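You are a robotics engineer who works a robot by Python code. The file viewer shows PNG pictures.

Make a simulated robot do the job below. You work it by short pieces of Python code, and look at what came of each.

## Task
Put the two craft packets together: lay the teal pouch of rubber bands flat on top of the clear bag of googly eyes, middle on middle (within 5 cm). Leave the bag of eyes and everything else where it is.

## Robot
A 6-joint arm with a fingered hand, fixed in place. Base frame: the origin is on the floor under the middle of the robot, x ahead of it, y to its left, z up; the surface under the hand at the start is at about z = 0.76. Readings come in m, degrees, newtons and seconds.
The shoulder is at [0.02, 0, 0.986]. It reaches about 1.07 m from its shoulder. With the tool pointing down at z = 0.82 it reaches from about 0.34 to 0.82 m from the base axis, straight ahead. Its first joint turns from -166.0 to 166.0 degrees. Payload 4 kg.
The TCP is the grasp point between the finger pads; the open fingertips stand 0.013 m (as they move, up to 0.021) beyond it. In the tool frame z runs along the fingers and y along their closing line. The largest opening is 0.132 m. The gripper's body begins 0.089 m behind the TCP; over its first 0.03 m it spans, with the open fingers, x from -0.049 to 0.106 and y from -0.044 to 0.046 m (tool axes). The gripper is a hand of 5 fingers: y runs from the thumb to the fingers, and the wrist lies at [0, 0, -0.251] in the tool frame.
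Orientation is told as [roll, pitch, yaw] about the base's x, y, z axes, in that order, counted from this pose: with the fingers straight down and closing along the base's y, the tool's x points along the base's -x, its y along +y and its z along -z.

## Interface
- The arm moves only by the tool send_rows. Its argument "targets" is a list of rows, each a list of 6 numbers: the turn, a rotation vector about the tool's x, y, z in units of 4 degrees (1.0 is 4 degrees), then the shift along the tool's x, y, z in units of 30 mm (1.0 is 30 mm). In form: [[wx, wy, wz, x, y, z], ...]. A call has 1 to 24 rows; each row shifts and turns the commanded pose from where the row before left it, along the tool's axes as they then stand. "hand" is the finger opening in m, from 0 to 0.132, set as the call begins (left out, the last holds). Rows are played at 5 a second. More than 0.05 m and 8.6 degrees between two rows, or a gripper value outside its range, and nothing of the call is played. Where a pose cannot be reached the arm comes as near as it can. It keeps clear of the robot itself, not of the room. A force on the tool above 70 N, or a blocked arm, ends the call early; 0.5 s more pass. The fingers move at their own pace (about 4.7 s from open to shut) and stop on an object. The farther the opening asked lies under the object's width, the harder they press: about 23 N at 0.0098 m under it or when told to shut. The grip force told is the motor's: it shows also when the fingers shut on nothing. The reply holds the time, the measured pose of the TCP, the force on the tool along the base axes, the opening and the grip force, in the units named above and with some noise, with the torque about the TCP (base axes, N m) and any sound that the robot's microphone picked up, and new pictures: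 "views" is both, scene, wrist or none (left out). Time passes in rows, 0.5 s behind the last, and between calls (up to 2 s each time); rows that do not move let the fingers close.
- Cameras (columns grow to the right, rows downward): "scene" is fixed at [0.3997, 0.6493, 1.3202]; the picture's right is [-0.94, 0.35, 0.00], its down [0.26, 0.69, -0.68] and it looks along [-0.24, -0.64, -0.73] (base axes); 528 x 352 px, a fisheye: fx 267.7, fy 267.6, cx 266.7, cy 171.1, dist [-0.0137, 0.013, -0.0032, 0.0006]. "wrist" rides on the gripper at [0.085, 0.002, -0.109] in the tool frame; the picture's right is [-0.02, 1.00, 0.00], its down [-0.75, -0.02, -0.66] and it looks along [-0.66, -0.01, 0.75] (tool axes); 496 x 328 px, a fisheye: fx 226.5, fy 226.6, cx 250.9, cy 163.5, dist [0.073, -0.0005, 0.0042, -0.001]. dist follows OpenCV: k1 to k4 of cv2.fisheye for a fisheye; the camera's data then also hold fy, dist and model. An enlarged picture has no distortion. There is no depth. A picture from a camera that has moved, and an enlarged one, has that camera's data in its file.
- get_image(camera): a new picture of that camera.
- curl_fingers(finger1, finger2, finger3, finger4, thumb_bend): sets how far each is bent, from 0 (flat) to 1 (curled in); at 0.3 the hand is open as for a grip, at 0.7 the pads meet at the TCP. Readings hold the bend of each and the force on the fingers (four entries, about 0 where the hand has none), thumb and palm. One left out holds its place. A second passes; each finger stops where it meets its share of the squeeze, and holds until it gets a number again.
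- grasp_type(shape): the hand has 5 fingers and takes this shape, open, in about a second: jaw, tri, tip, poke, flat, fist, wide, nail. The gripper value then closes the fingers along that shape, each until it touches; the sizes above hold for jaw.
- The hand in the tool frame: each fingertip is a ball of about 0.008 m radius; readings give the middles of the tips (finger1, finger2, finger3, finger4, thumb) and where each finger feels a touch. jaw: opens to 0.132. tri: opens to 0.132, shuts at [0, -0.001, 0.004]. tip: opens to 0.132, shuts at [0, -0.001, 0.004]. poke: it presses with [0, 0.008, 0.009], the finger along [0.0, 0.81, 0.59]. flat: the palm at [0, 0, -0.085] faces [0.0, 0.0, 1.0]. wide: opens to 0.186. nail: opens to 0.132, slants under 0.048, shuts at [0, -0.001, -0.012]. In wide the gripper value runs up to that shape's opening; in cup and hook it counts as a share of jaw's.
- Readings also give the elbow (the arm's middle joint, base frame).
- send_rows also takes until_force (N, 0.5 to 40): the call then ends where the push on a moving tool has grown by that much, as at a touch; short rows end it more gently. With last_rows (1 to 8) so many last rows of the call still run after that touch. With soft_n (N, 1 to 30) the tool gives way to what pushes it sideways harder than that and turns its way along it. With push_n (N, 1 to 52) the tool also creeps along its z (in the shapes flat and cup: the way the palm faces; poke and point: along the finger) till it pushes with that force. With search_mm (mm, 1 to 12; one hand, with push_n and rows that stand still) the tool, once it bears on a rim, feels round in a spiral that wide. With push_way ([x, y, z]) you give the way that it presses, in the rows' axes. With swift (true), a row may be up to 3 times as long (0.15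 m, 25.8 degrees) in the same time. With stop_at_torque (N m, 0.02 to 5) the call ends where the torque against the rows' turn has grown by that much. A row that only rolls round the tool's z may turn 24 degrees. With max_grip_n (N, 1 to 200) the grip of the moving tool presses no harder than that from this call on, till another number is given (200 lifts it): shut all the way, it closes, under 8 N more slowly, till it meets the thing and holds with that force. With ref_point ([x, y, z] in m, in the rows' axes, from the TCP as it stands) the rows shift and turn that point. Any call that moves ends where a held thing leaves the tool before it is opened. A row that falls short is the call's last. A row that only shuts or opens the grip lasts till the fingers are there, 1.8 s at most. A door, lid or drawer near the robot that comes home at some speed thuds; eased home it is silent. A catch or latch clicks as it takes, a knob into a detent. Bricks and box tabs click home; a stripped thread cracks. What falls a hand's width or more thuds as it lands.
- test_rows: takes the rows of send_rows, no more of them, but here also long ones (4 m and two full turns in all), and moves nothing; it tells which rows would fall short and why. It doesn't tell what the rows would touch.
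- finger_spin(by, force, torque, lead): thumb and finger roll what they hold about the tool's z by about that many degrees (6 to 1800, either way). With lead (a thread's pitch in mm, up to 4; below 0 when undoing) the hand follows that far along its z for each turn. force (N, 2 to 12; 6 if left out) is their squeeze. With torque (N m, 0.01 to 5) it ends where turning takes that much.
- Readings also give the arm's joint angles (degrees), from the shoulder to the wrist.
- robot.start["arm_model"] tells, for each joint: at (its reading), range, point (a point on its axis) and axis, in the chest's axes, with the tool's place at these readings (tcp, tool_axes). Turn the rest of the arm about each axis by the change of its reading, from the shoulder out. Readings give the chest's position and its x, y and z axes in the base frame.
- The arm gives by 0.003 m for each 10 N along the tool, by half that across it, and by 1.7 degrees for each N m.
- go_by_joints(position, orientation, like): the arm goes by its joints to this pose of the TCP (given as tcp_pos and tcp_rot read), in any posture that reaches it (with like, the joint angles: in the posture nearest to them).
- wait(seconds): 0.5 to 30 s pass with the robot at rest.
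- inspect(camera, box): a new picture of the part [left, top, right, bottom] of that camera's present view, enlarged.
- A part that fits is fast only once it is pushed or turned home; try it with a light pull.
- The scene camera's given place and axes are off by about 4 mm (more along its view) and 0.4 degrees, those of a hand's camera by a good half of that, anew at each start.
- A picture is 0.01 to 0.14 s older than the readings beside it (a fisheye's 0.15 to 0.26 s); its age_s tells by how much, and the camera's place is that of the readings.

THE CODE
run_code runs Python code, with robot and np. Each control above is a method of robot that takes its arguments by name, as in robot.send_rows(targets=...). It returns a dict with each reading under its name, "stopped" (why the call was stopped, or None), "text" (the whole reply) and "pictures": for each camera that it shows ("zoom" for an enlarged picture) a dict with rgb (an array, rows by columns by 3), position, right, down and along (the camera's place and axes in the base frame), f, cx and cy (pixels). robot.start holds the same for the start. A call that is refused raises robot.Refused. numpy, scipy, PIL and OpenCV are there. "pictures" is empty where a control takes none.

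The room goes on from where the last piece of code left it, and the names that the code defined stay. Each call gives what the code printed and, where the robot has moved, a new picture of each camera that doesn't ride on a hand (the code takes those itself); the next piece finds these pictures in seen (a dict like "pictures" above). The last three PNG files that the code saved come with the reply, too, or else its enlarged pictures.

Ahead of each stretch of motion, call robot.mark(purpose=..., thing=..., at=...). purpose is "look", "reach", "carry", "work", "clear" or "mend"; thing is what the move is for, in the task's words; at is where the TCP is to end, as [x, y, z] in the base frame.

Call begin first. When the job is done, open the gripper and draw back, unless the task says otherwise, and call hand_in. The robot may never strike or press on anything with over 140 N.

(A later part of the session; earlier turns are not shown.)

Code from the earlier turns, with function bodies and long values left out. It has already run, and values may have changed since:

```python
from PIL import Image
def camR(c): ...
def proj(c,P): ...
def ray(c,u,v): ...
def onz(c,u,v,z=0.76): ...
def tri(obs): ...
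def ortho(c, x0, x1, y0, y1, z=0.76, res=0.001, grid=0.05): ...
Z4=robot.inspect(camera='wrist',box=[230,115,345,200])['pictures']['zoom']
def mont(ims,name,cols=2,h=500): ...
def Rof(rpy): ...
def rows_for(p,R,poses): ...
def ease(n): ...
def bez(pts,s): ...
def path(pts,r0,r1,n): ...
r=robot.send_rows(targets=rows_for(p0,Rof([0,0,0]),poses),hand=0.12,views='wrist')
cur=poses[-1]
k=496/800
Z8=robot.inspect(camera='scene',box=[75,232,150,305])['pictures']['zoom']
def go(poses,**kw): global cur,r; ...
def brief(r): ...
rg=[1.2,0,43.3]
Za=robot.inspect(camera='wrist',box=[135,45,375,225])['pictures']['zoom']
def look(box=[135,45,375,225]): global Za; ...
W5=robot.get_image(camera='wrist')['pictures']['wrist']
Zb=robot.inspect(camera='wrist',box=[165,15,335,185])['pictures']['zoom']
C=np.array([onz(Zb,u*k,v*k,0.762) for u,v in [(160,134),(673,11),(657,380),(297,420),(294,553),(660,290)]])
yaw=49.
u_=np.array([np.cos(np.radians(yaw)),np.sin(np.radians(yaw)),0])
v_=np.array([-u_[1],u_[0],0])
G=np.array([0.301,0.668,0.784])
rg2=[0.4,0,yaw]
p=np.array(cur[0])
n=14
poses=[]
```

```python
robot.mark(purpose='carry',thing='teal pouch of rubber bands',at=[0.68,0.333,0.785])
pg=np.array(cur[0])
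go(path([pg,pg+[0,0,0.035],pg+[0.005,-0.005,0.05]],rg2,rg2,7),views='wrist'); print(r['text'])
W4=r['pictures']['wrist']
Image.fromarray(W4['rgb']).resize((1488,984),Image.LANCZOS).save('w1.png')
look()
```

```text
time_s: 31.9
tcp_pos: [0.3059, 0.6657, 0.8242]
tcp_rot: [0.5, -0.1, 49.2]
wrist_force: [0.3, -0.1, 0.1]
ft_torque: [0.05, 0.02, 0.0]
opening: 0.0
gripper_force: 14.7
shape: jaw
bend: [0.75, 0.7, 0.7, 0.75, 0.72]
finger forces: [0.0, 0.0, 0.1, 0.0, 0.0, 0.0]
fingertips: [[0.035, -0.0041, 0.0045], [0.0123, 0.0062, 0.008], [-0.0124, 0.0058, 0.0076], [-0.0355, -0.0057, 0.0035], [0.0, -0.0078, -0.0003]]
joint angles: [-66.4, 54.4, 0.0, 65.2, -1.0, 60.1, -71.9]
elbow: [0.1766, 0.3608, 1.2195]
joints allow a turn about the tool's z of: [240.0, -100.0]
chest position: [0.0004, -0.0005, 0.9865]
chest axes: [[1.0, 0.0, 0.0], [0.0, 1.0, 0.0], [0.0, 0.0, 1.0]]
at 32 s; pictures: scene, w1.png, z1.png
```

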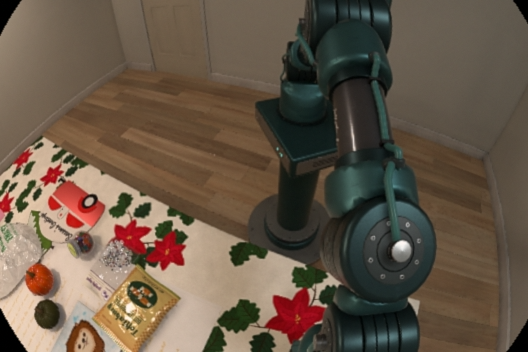

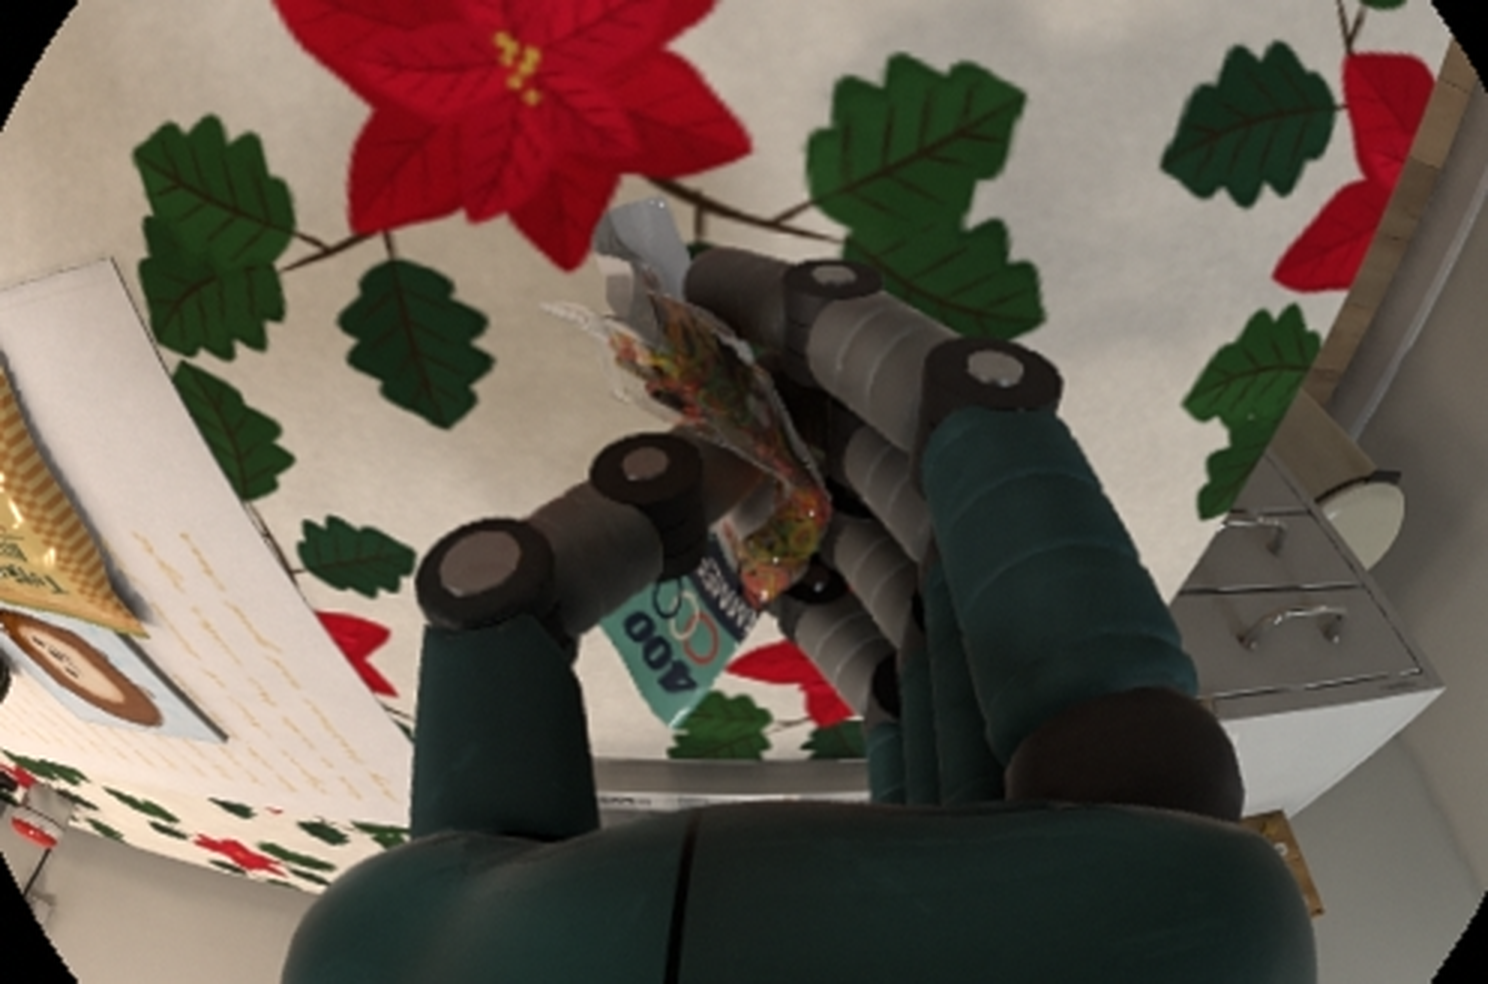

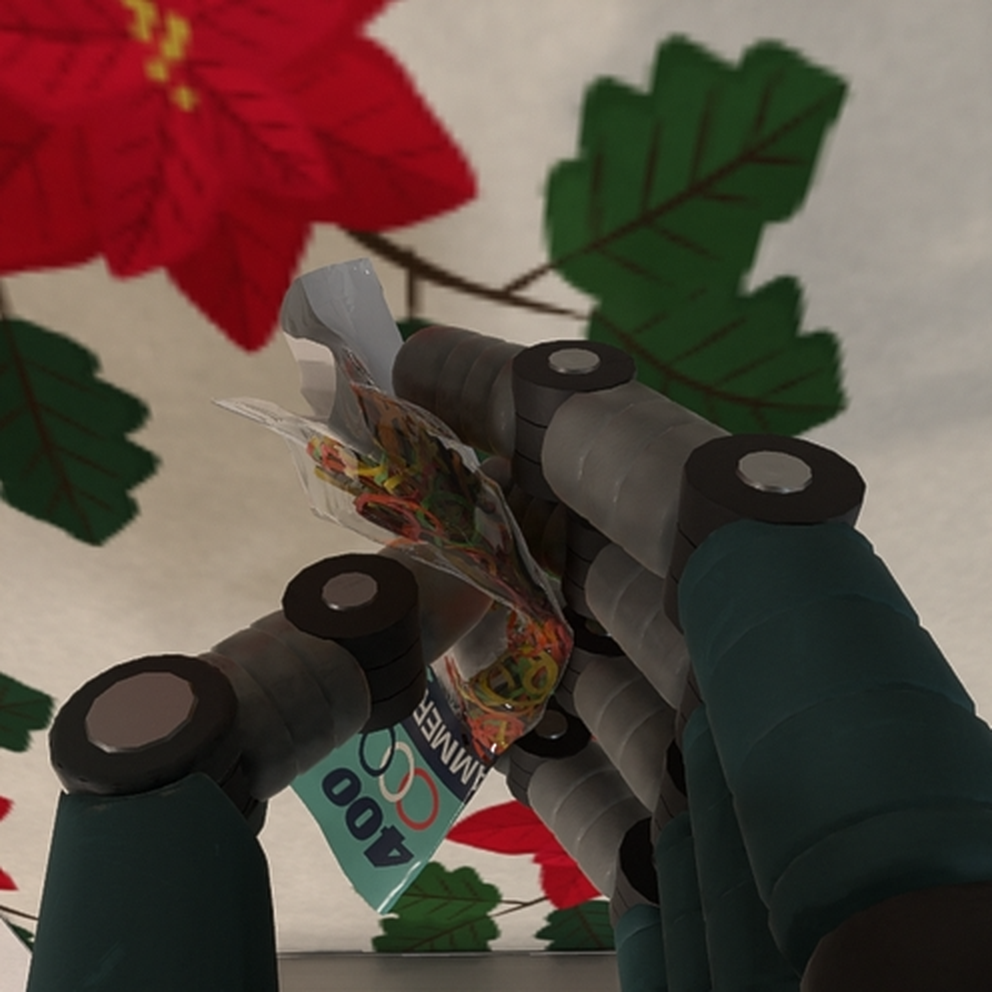

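```python
T=np.array([0.665,0.341,0.822]); rp=[0.4,0,45]
robot.mark(purpose='carry',thing='teal pouch of rubber bands',at=[0.665,0.341,0.787])
p=np.array(cur[0])
poses=path([p,p+[0.06,-0.06,0.045],T+[-0.06,0.05,0.05],T],rg2,rp,22)
go(poses,views='wrist'); print(r['text'])
W6=r['pictures']['wrist']
Image.fromarray(W6['rgb']).resize((1488,984),Image.LANCZOS).save('w1.png')
look()
Zs=robot.inspect(camera='scene',box=[55,195,175,315])['pictures']['zoom']
Image.fromarray(Zs['rgb']).resize((1056,1056),Image.LANCZOS).save('z2.png')
```

```text
time_s: 36.6
tcp_pos: [0.6644, 0.3427, 0.8201]
tcp_rot: [0.3, 0.0, 45.3]
wrist_force: [0.5, 0.6, -1.4]
ft_torque: [-0.01, 0.0, 0.01]
opening: 0.0
gripper_force: 14.8
shape: jaw
bend: [0.74, 0.68, 0.67, 0.75, 0.76]
finger forces: [0.0, 0.0, 0.0, 0.1, 0.0, 0.0]
fingertips: [[0.035, -0.0041, 0.0045], [0.0115, 0.0085, 0.0093], [-0.0121, 0.0087, 0.0092], [-0.0355, -0.0057, 0.0035], [0.0005, -0.0011, -0.0054]]
joint angles: [-27.8, 55.6, 0.0, 63.1, -0.9, 61.3, -106.7]
elbow: [0.3714, 0.1887, 1.2068]
joints allow a turn about the tool's z of: [280.0, -60.0]
chest position: [0.0004, -0.0005, 0.9865]
chest axes: [[1.0, 0.0, 0.0], [0.0, 1.0, 0.0], [0.0, 0.0, 1.0]]
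at 37 s; pictures: scene, w1.png, z1.png, z2.png
```

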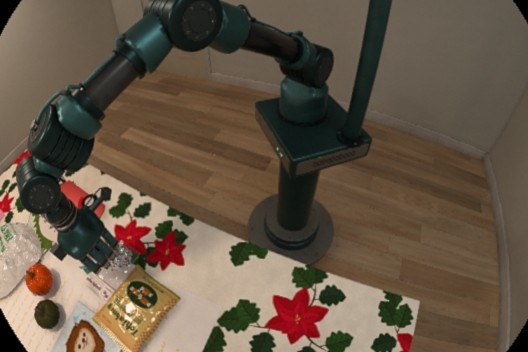

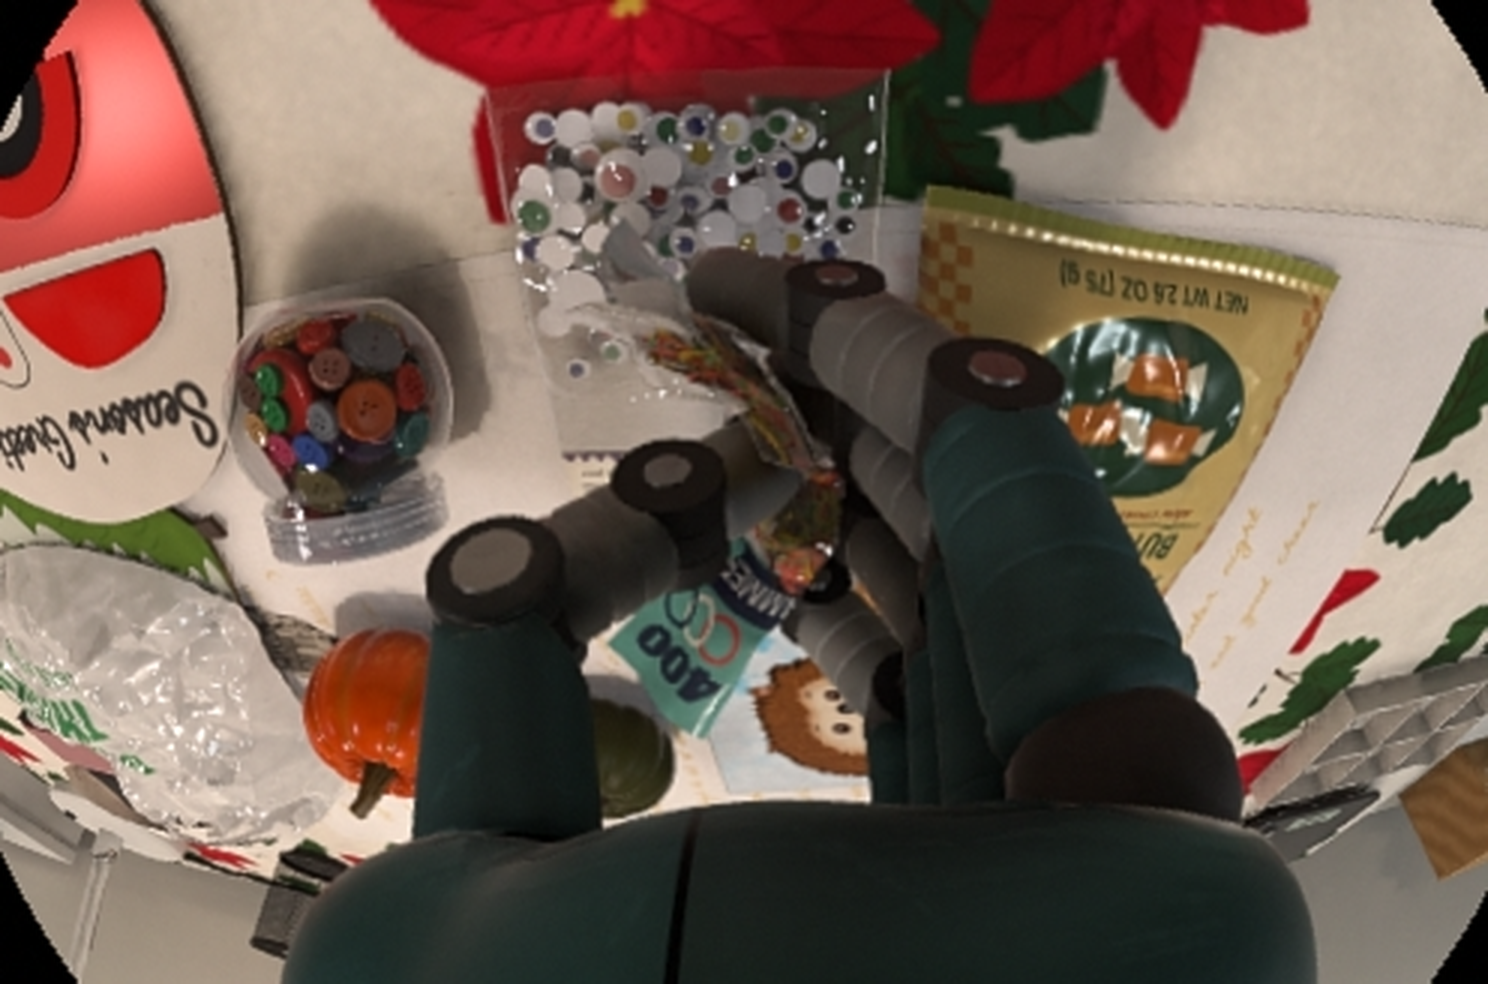

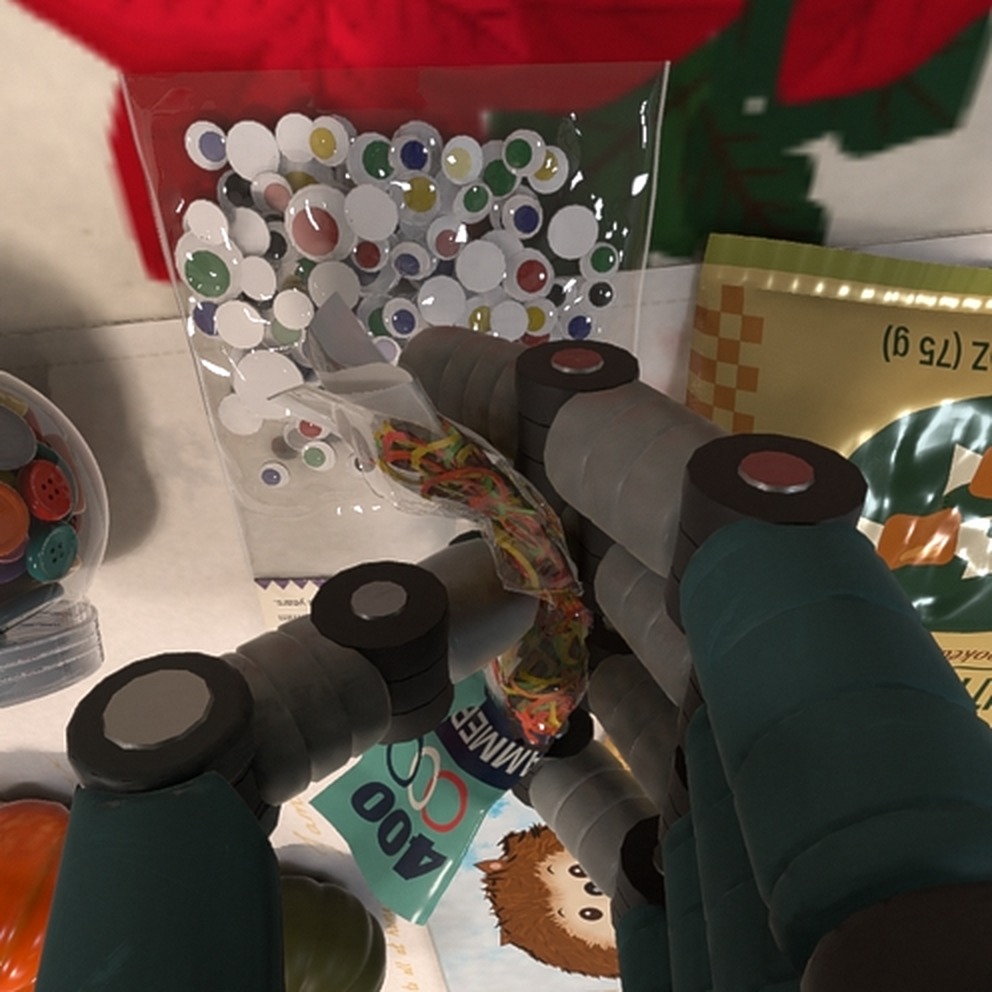

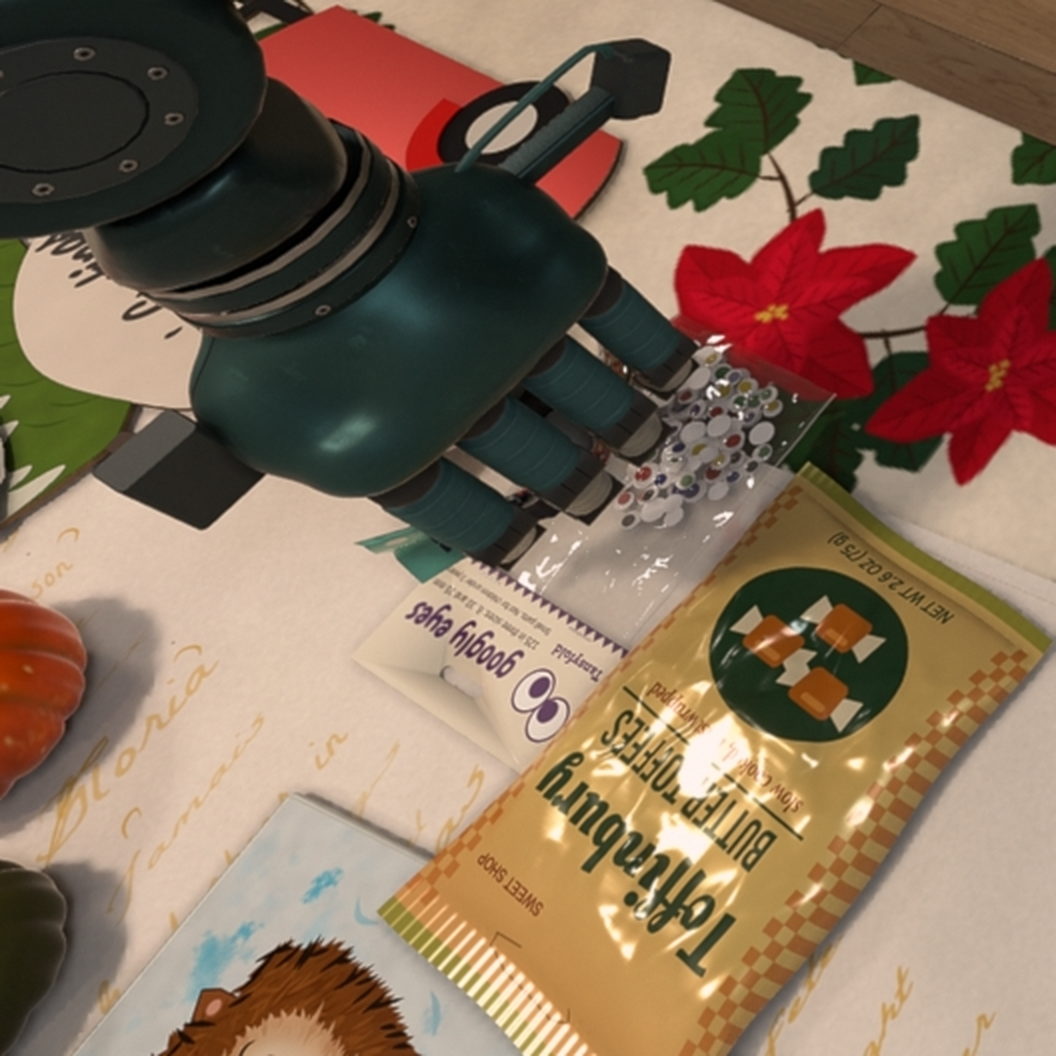

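```python
Zh=Za
u_=np.array([1,1,0])/2**.5; v_=np.array([-1,1,0])/2**.5
E=np.array([0.688,0.343,0.76])
def uvz(P): P=np.array(P)-E; return np.round([P@u_,P@v_,P[2]],4)
print('tcp',uvz(r['tcp_pos']))
print('bag corners',uvz(onz(Zh,120/2,70/2,0.761)),uvz(onz(Zh,669/2,62/2,0.761)),uvz(onz(Zh,254/2,578/2,0.762)))
k8=528/800; k4=496/500
for n,(a,b) in {'red eye':((315,230),(1323-800,183)),'white':((574,232),(1426-800,252)),'blue':((273,476),(1160-800,299)),'red2':((532,275),(1391-800,261)),'toffee corner':((710,234),(1480-800,287)),'corner':((669,62),(1513-800,205))}.items():
    P,e=tri([(Zh,a[0]/2,a[1]/2),(Z8,b[0]*k8,b[1]*k8)]); print(n,uvz(P),e)
for a in [(312,802),(425,922)]:
  for b in [(357,542),(420,583),(395,551)]:
    P,e=tri([(Zh,a[0]/2,a[1]/2),(Zs,b[0]/2,b[1]/2)]); print(a,b,uvz(P),e)
Zc=robot.inspect(camera='wrist',box=[180,65,300,185])['pictures']['zoom']
Zd=robot.inspect(camera='wrist',box=[185,140,300,255])['pictures']['zoom']
Ze=robot.inspect(camera='scene',box=[88,235,138,285])['pictures']['zoom']
mont([Zc,Zd,Ze,Z4],'m.png',h=750)
```

```text
tcp [-0.0169  0.0165  0.0601]
bag corners [-0.0836 -0.0432  0.001 ] [-0.0828  0.0528  0.001 ] [ 0.0286 -0.0423  0.002 ]
red eye [-0.0619 -0.0096  0.0269] [0.0022, 0.0022]
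white [-0.059   0.0355  0.0178] [0.0012, 0.0012]
blue [-0.0102 -0.029   0.0208] [0.0039, 0.0039]
red2 [-0.0518  0.0279  0.0188] [0.0016, 0.0016]
toffee corner [-0.0577  0.0604  0.0158] [0.0011, 0.0011]
corner [-0.0842  0.0494  0.0168] [0.0005, 0.0005]
(312, 802) (357, 542) [ 0.0379 -0.022   0.0727] [0.0056, 0.0056]
(312, 802) (420, 583) [ 0.0425 -0.0154  0.0589] [0.0067, 0.0067]
(312, 802) (395, 551) [ 0.0364 -0.0179  0.0685] [0.0004, 0.0004]
(425, 922) (357, 542) [0.0365 0.0032 0.1003] [0.0053, 0.0053]
(425, 922) (420, 583) [0.0407 0.0107 0.0889] [0.0062, 0.0062]
(425, 922) (395, 551) [0.0351 0.0071 0.0965] [0.0004, 0.0004]
at 37 s; pictures: m.png
```

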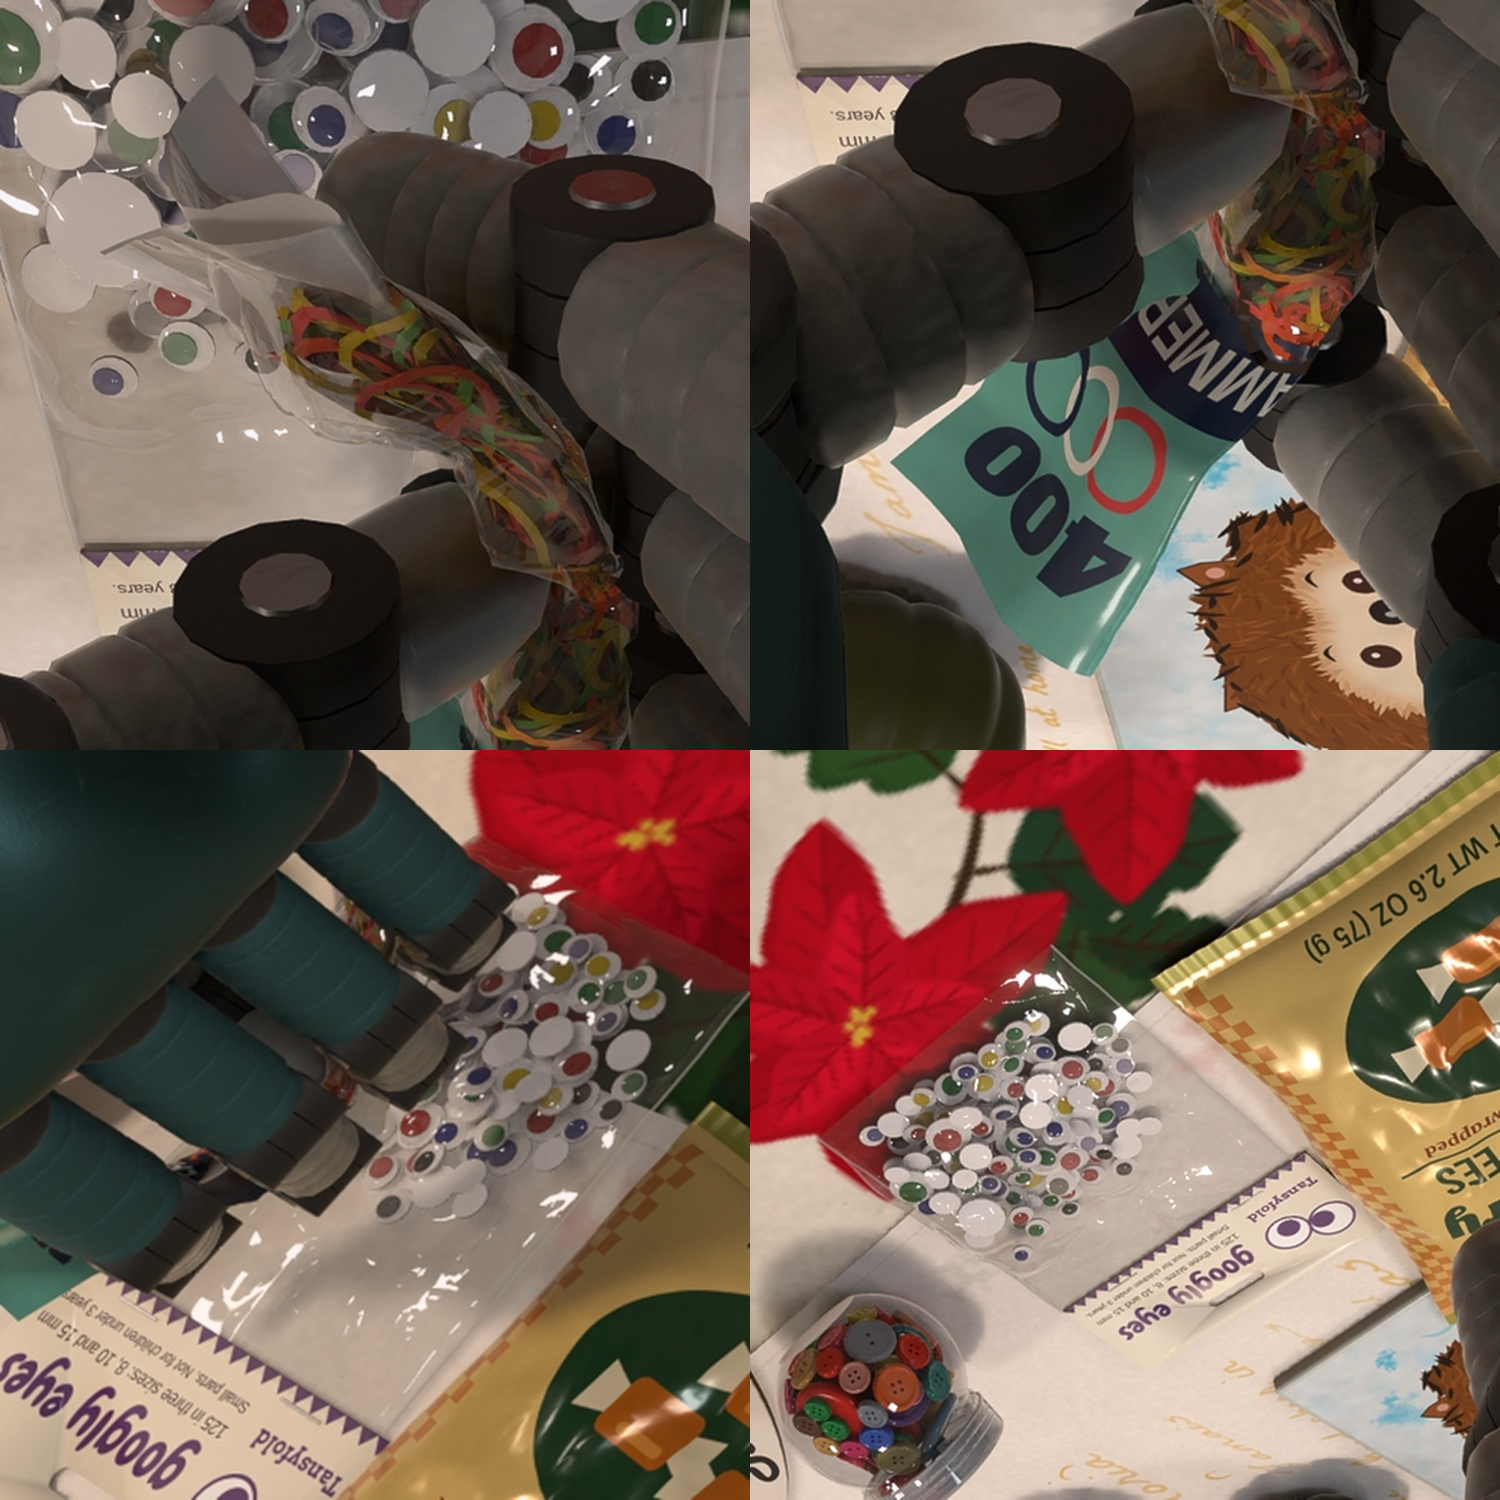

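```python
print('jar edge',uvz(onz(W6,453/3,405/3,0.79)),'centre',uvz(onz(W6,343/3,405/3,0.79)),'lid',uvz(onz(W6,447/3,500/3,0.825)))
def Pw(u,v,z): return E+u*u_+v*v_+np.array([0,0,z-0.76])
T2=Pw(-0.017,0.020,0.788)
robot.mark(purpose='carry',thing='teal pouch of rubber bands',at=[float(x) for x in T2])
go(path([cur[0],T2],rp,rp,7),views='wrist'); print(r['text'])
W7=r['pictures']['wrist']
Image.fromarray(W7['rgb']).resize((1488,984),Image.LANCZOS).save('w1.png')
look()
```

```text
jar edge [-0.0108 -0.0601  0.03  ] centre [-0.0128 -0.0929  0.03  ] lid [-0.0091 -0.0497  0.065 ]
time_s: 39.1
tcp_pos: [0.6627, 0.347, 0.7868]
tcp_rot: [0.3, 0.0, 45.3]
wrist_force: [0.5, 0.4, 0.7]
ft_torque: [-0.04, -0.01, 0.01]
opening: 0.0
gripper_force: 14.9
shape: jaw
bend: [0.74, 0.66, 0.66, 0.75, 0.77]
finger forces: [0.0, 0.0, 0.0, 0.1, 0.0, 0.0]
fingertips: [[0.035, -0.0041, 0.0045], [0.012, 0.0114, 0.0103], [-0.012, 0.0116, 0.0101], [-0.0355, -0.0057, 0.0035], [0.0004, 0.0023, -0.0072]]
joint angles: [-28.2, 57.7, 0.0, 64.3, -0.7, 58.0, -106.4]
elbow: [0.3787, 0.1939, 1.1948]
joints allow a turn about the tool's z of: [270.0, -60.0]
chest position: [0.0004, -0.0005, 0.9865]
chest axes: [[1.0, 0.0, 0.0], [0.0, 1.0, 0.0], [0.0, 0.0, 1.0]]
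at 40 s; pictures: scene, w1.png, z1.png
```

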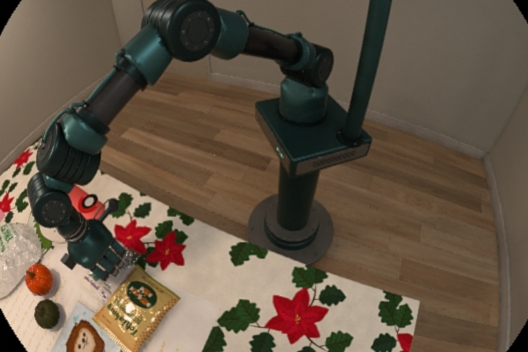

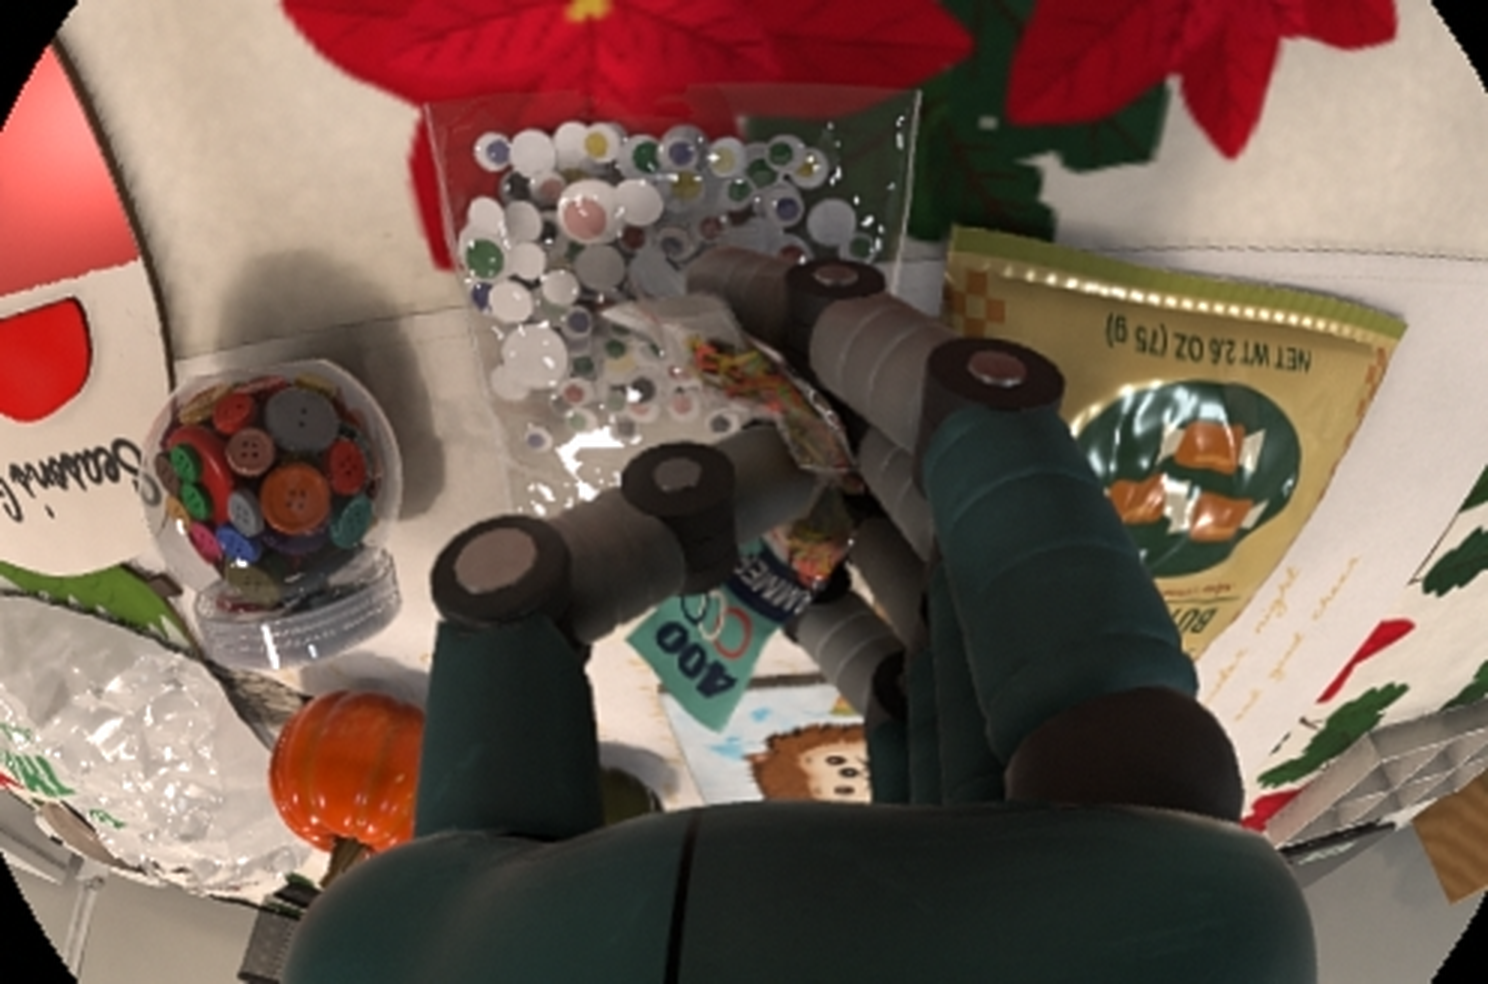

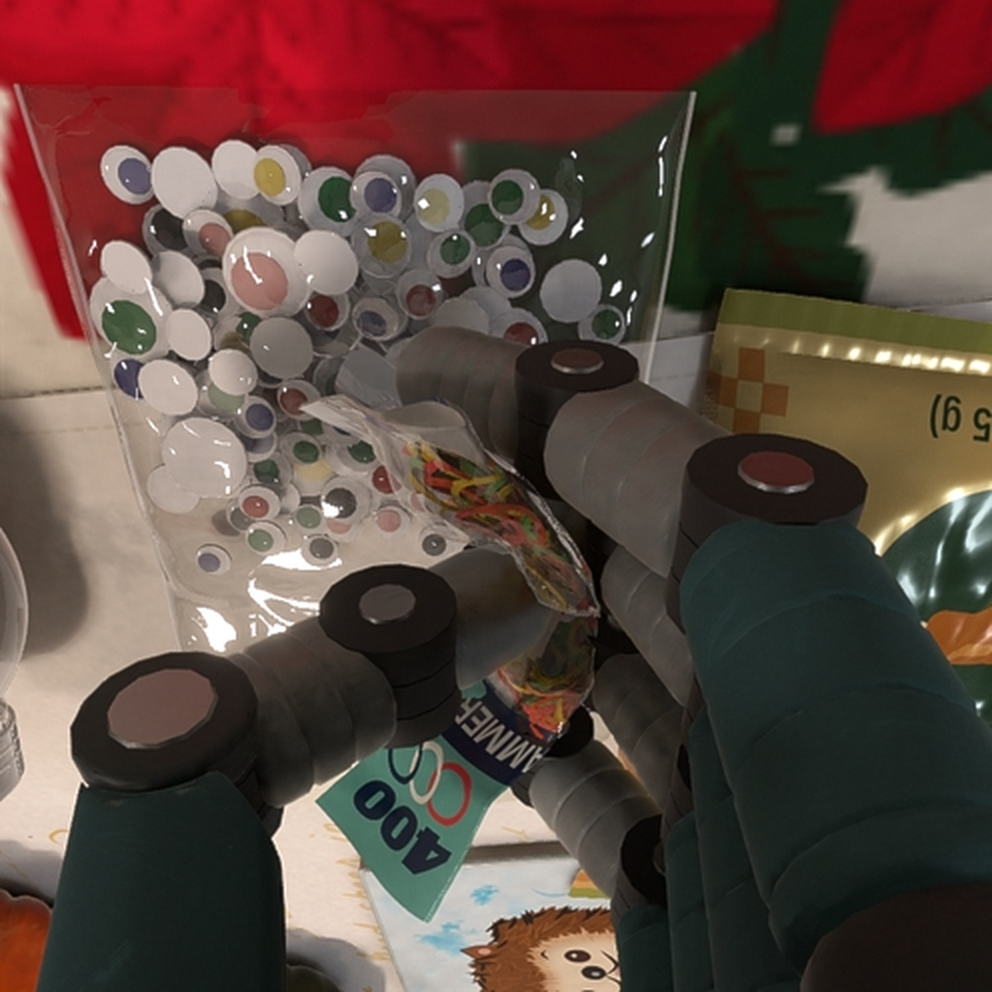

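```python
P,e=tri([(W6,453/3,405/3),(W7,402/3,480/3)]); print('jar edge',uvz(P),e)
robot.mark(purpose='clear',thing='teal pouch of rubber bands',at=[float(x) for x in T2])
go([cur]*3,hand=0.065,views='wrist'); print(r['text'])
W8=r['pictures']['wrist']
Image.fromarray(W8['rgb']).resize((1488,984),Image.LANCZOS).save('w1.png')
look()
def slook(box=[70,215,160,305]):
    global Zs
    Zs=robot.inspect(camera='scene',box=box)['pictures']['zoom']
    Image.fromarray(Zs['rgb']).resize((1056,1056),Image.LANCZOS).save('z2.png')
slook()
```

```text
jar edge [-0.0033 -0.0655  0.0195] [0.0007, 0.0007]
time_s: 42.1
tcp_pos: [0.6627, 0.3472, 0.7866]
tcp_rot: [0.3, 0.0, 45.3]
wrist_force: [0.0, -0.9, -0.3]
mean force: [-0.3, 0.15, 0.1]
ft_torque: [0.01, -0.01, -0.01]
opening: 0.0641
gripper_force: 0.0
shape: jaw
bend: [0.51, 0.5, 0.5, 0.5, 0.51]
finger forces: [0.0, 0.0, 0.1, 0.1, 0.0, 0.0]
fingertips: [[0.0349, 0.0395, 0.0044], [0.0118, 0.0415, 0.0046], [-0.0115, 0.0395, 0.0045], [-0.0348, 0.04, 0.0054], [0.0006, -0.0419, 0.0029]]
joint angles: [-28.2, 57.7, 0.0, 64.3, -0.7, 58.0, -106.4]
elbow: [0.3787, 0.1939, 1.1948]
joints allow a turn about the tool's z of: [270.0, -60.0]
chest position: [0.0004, -0.0005, 0.9865]
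chest axes: [[1.0, 0.0, 0.0], [0.0, 1.0, 0.0], [0.0, 0.0, 1.0]]
at 44 s; pictures: scene, w1.png, z1.png, z2.png
```

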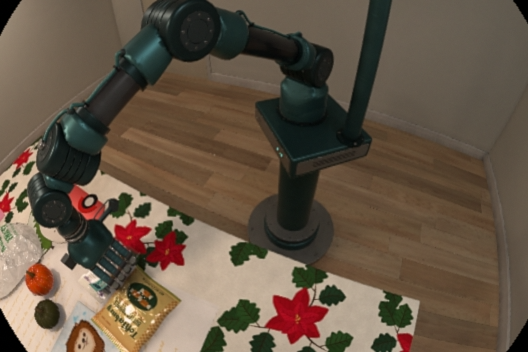

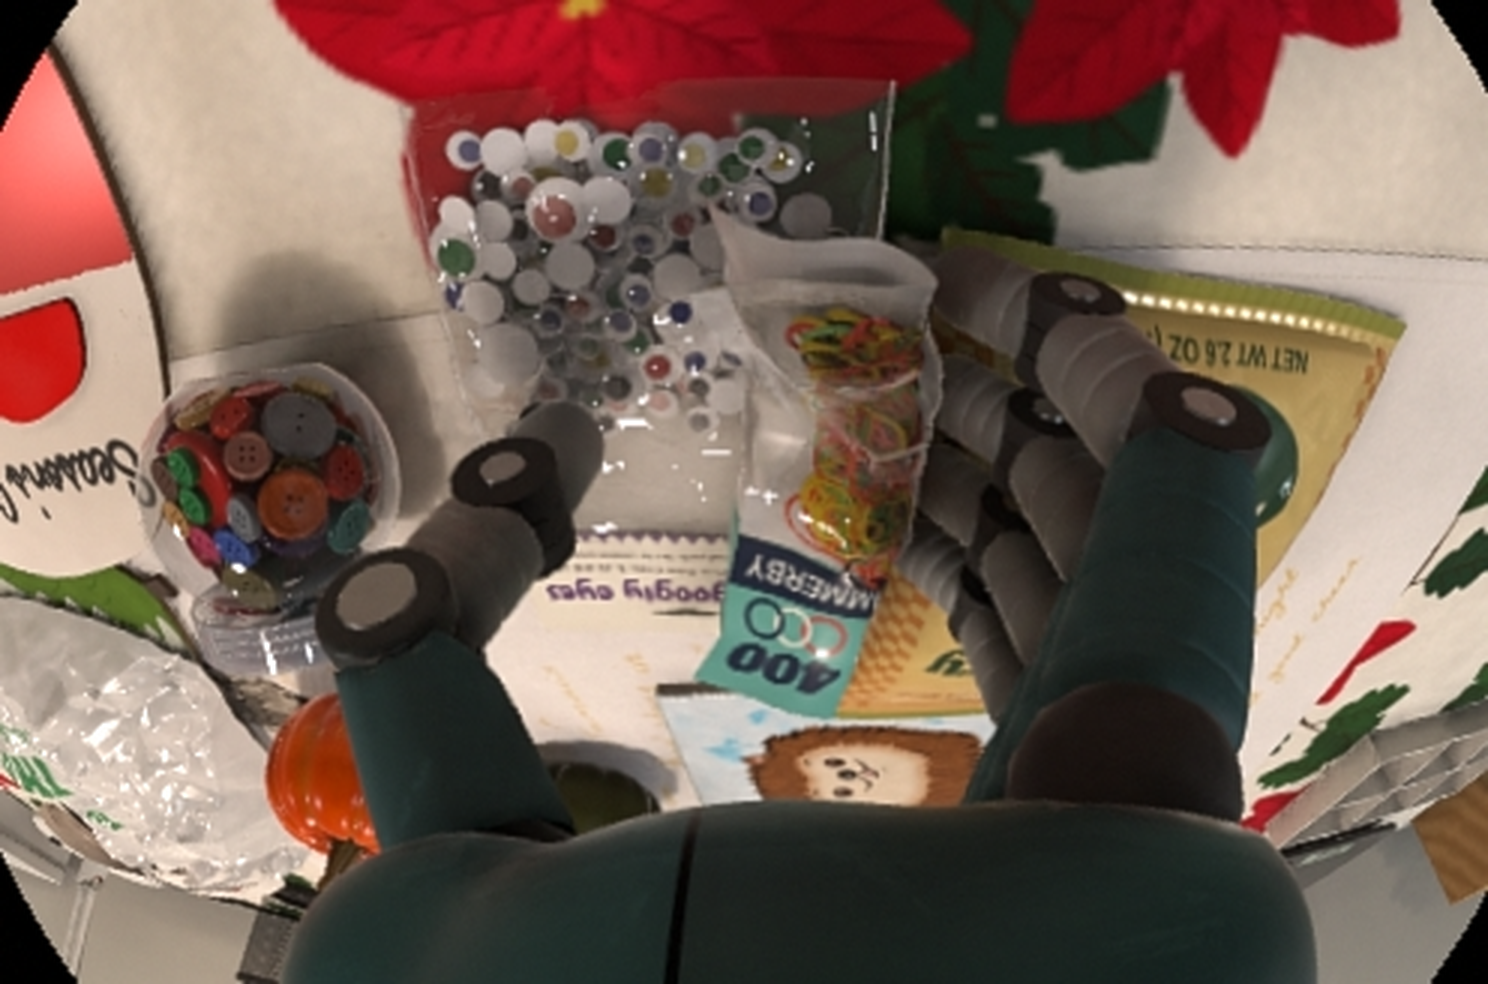

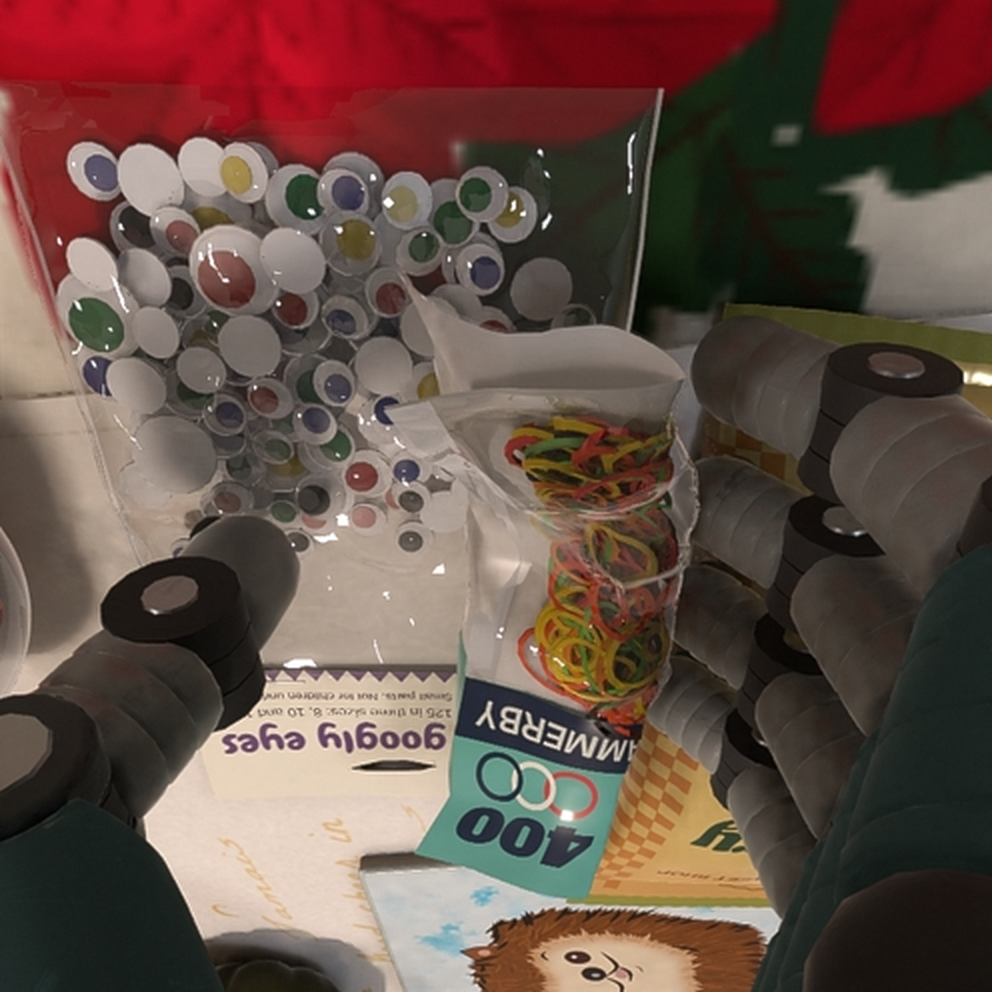

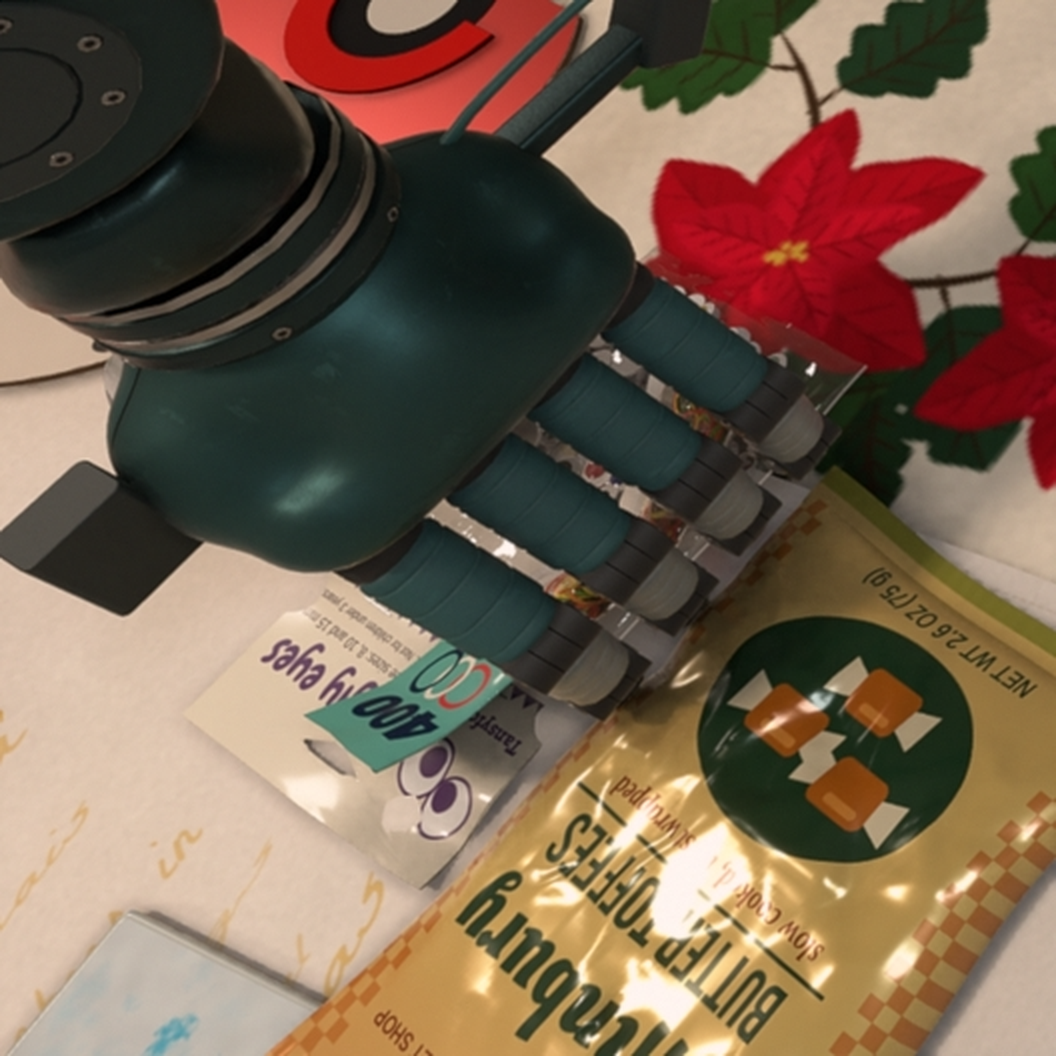

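```python
W9=robot.get_image(camera='wrist')['pictures']['wrist']
Image.fromarray(W9['rgb']).resize((1488,984),Image.LANCZOS).save('w1.png')
look([185,55,375,245])
slook([85,245,140,300])
```

```text
at 48 s; pictures: w1.png, z1.png, z2.png
```

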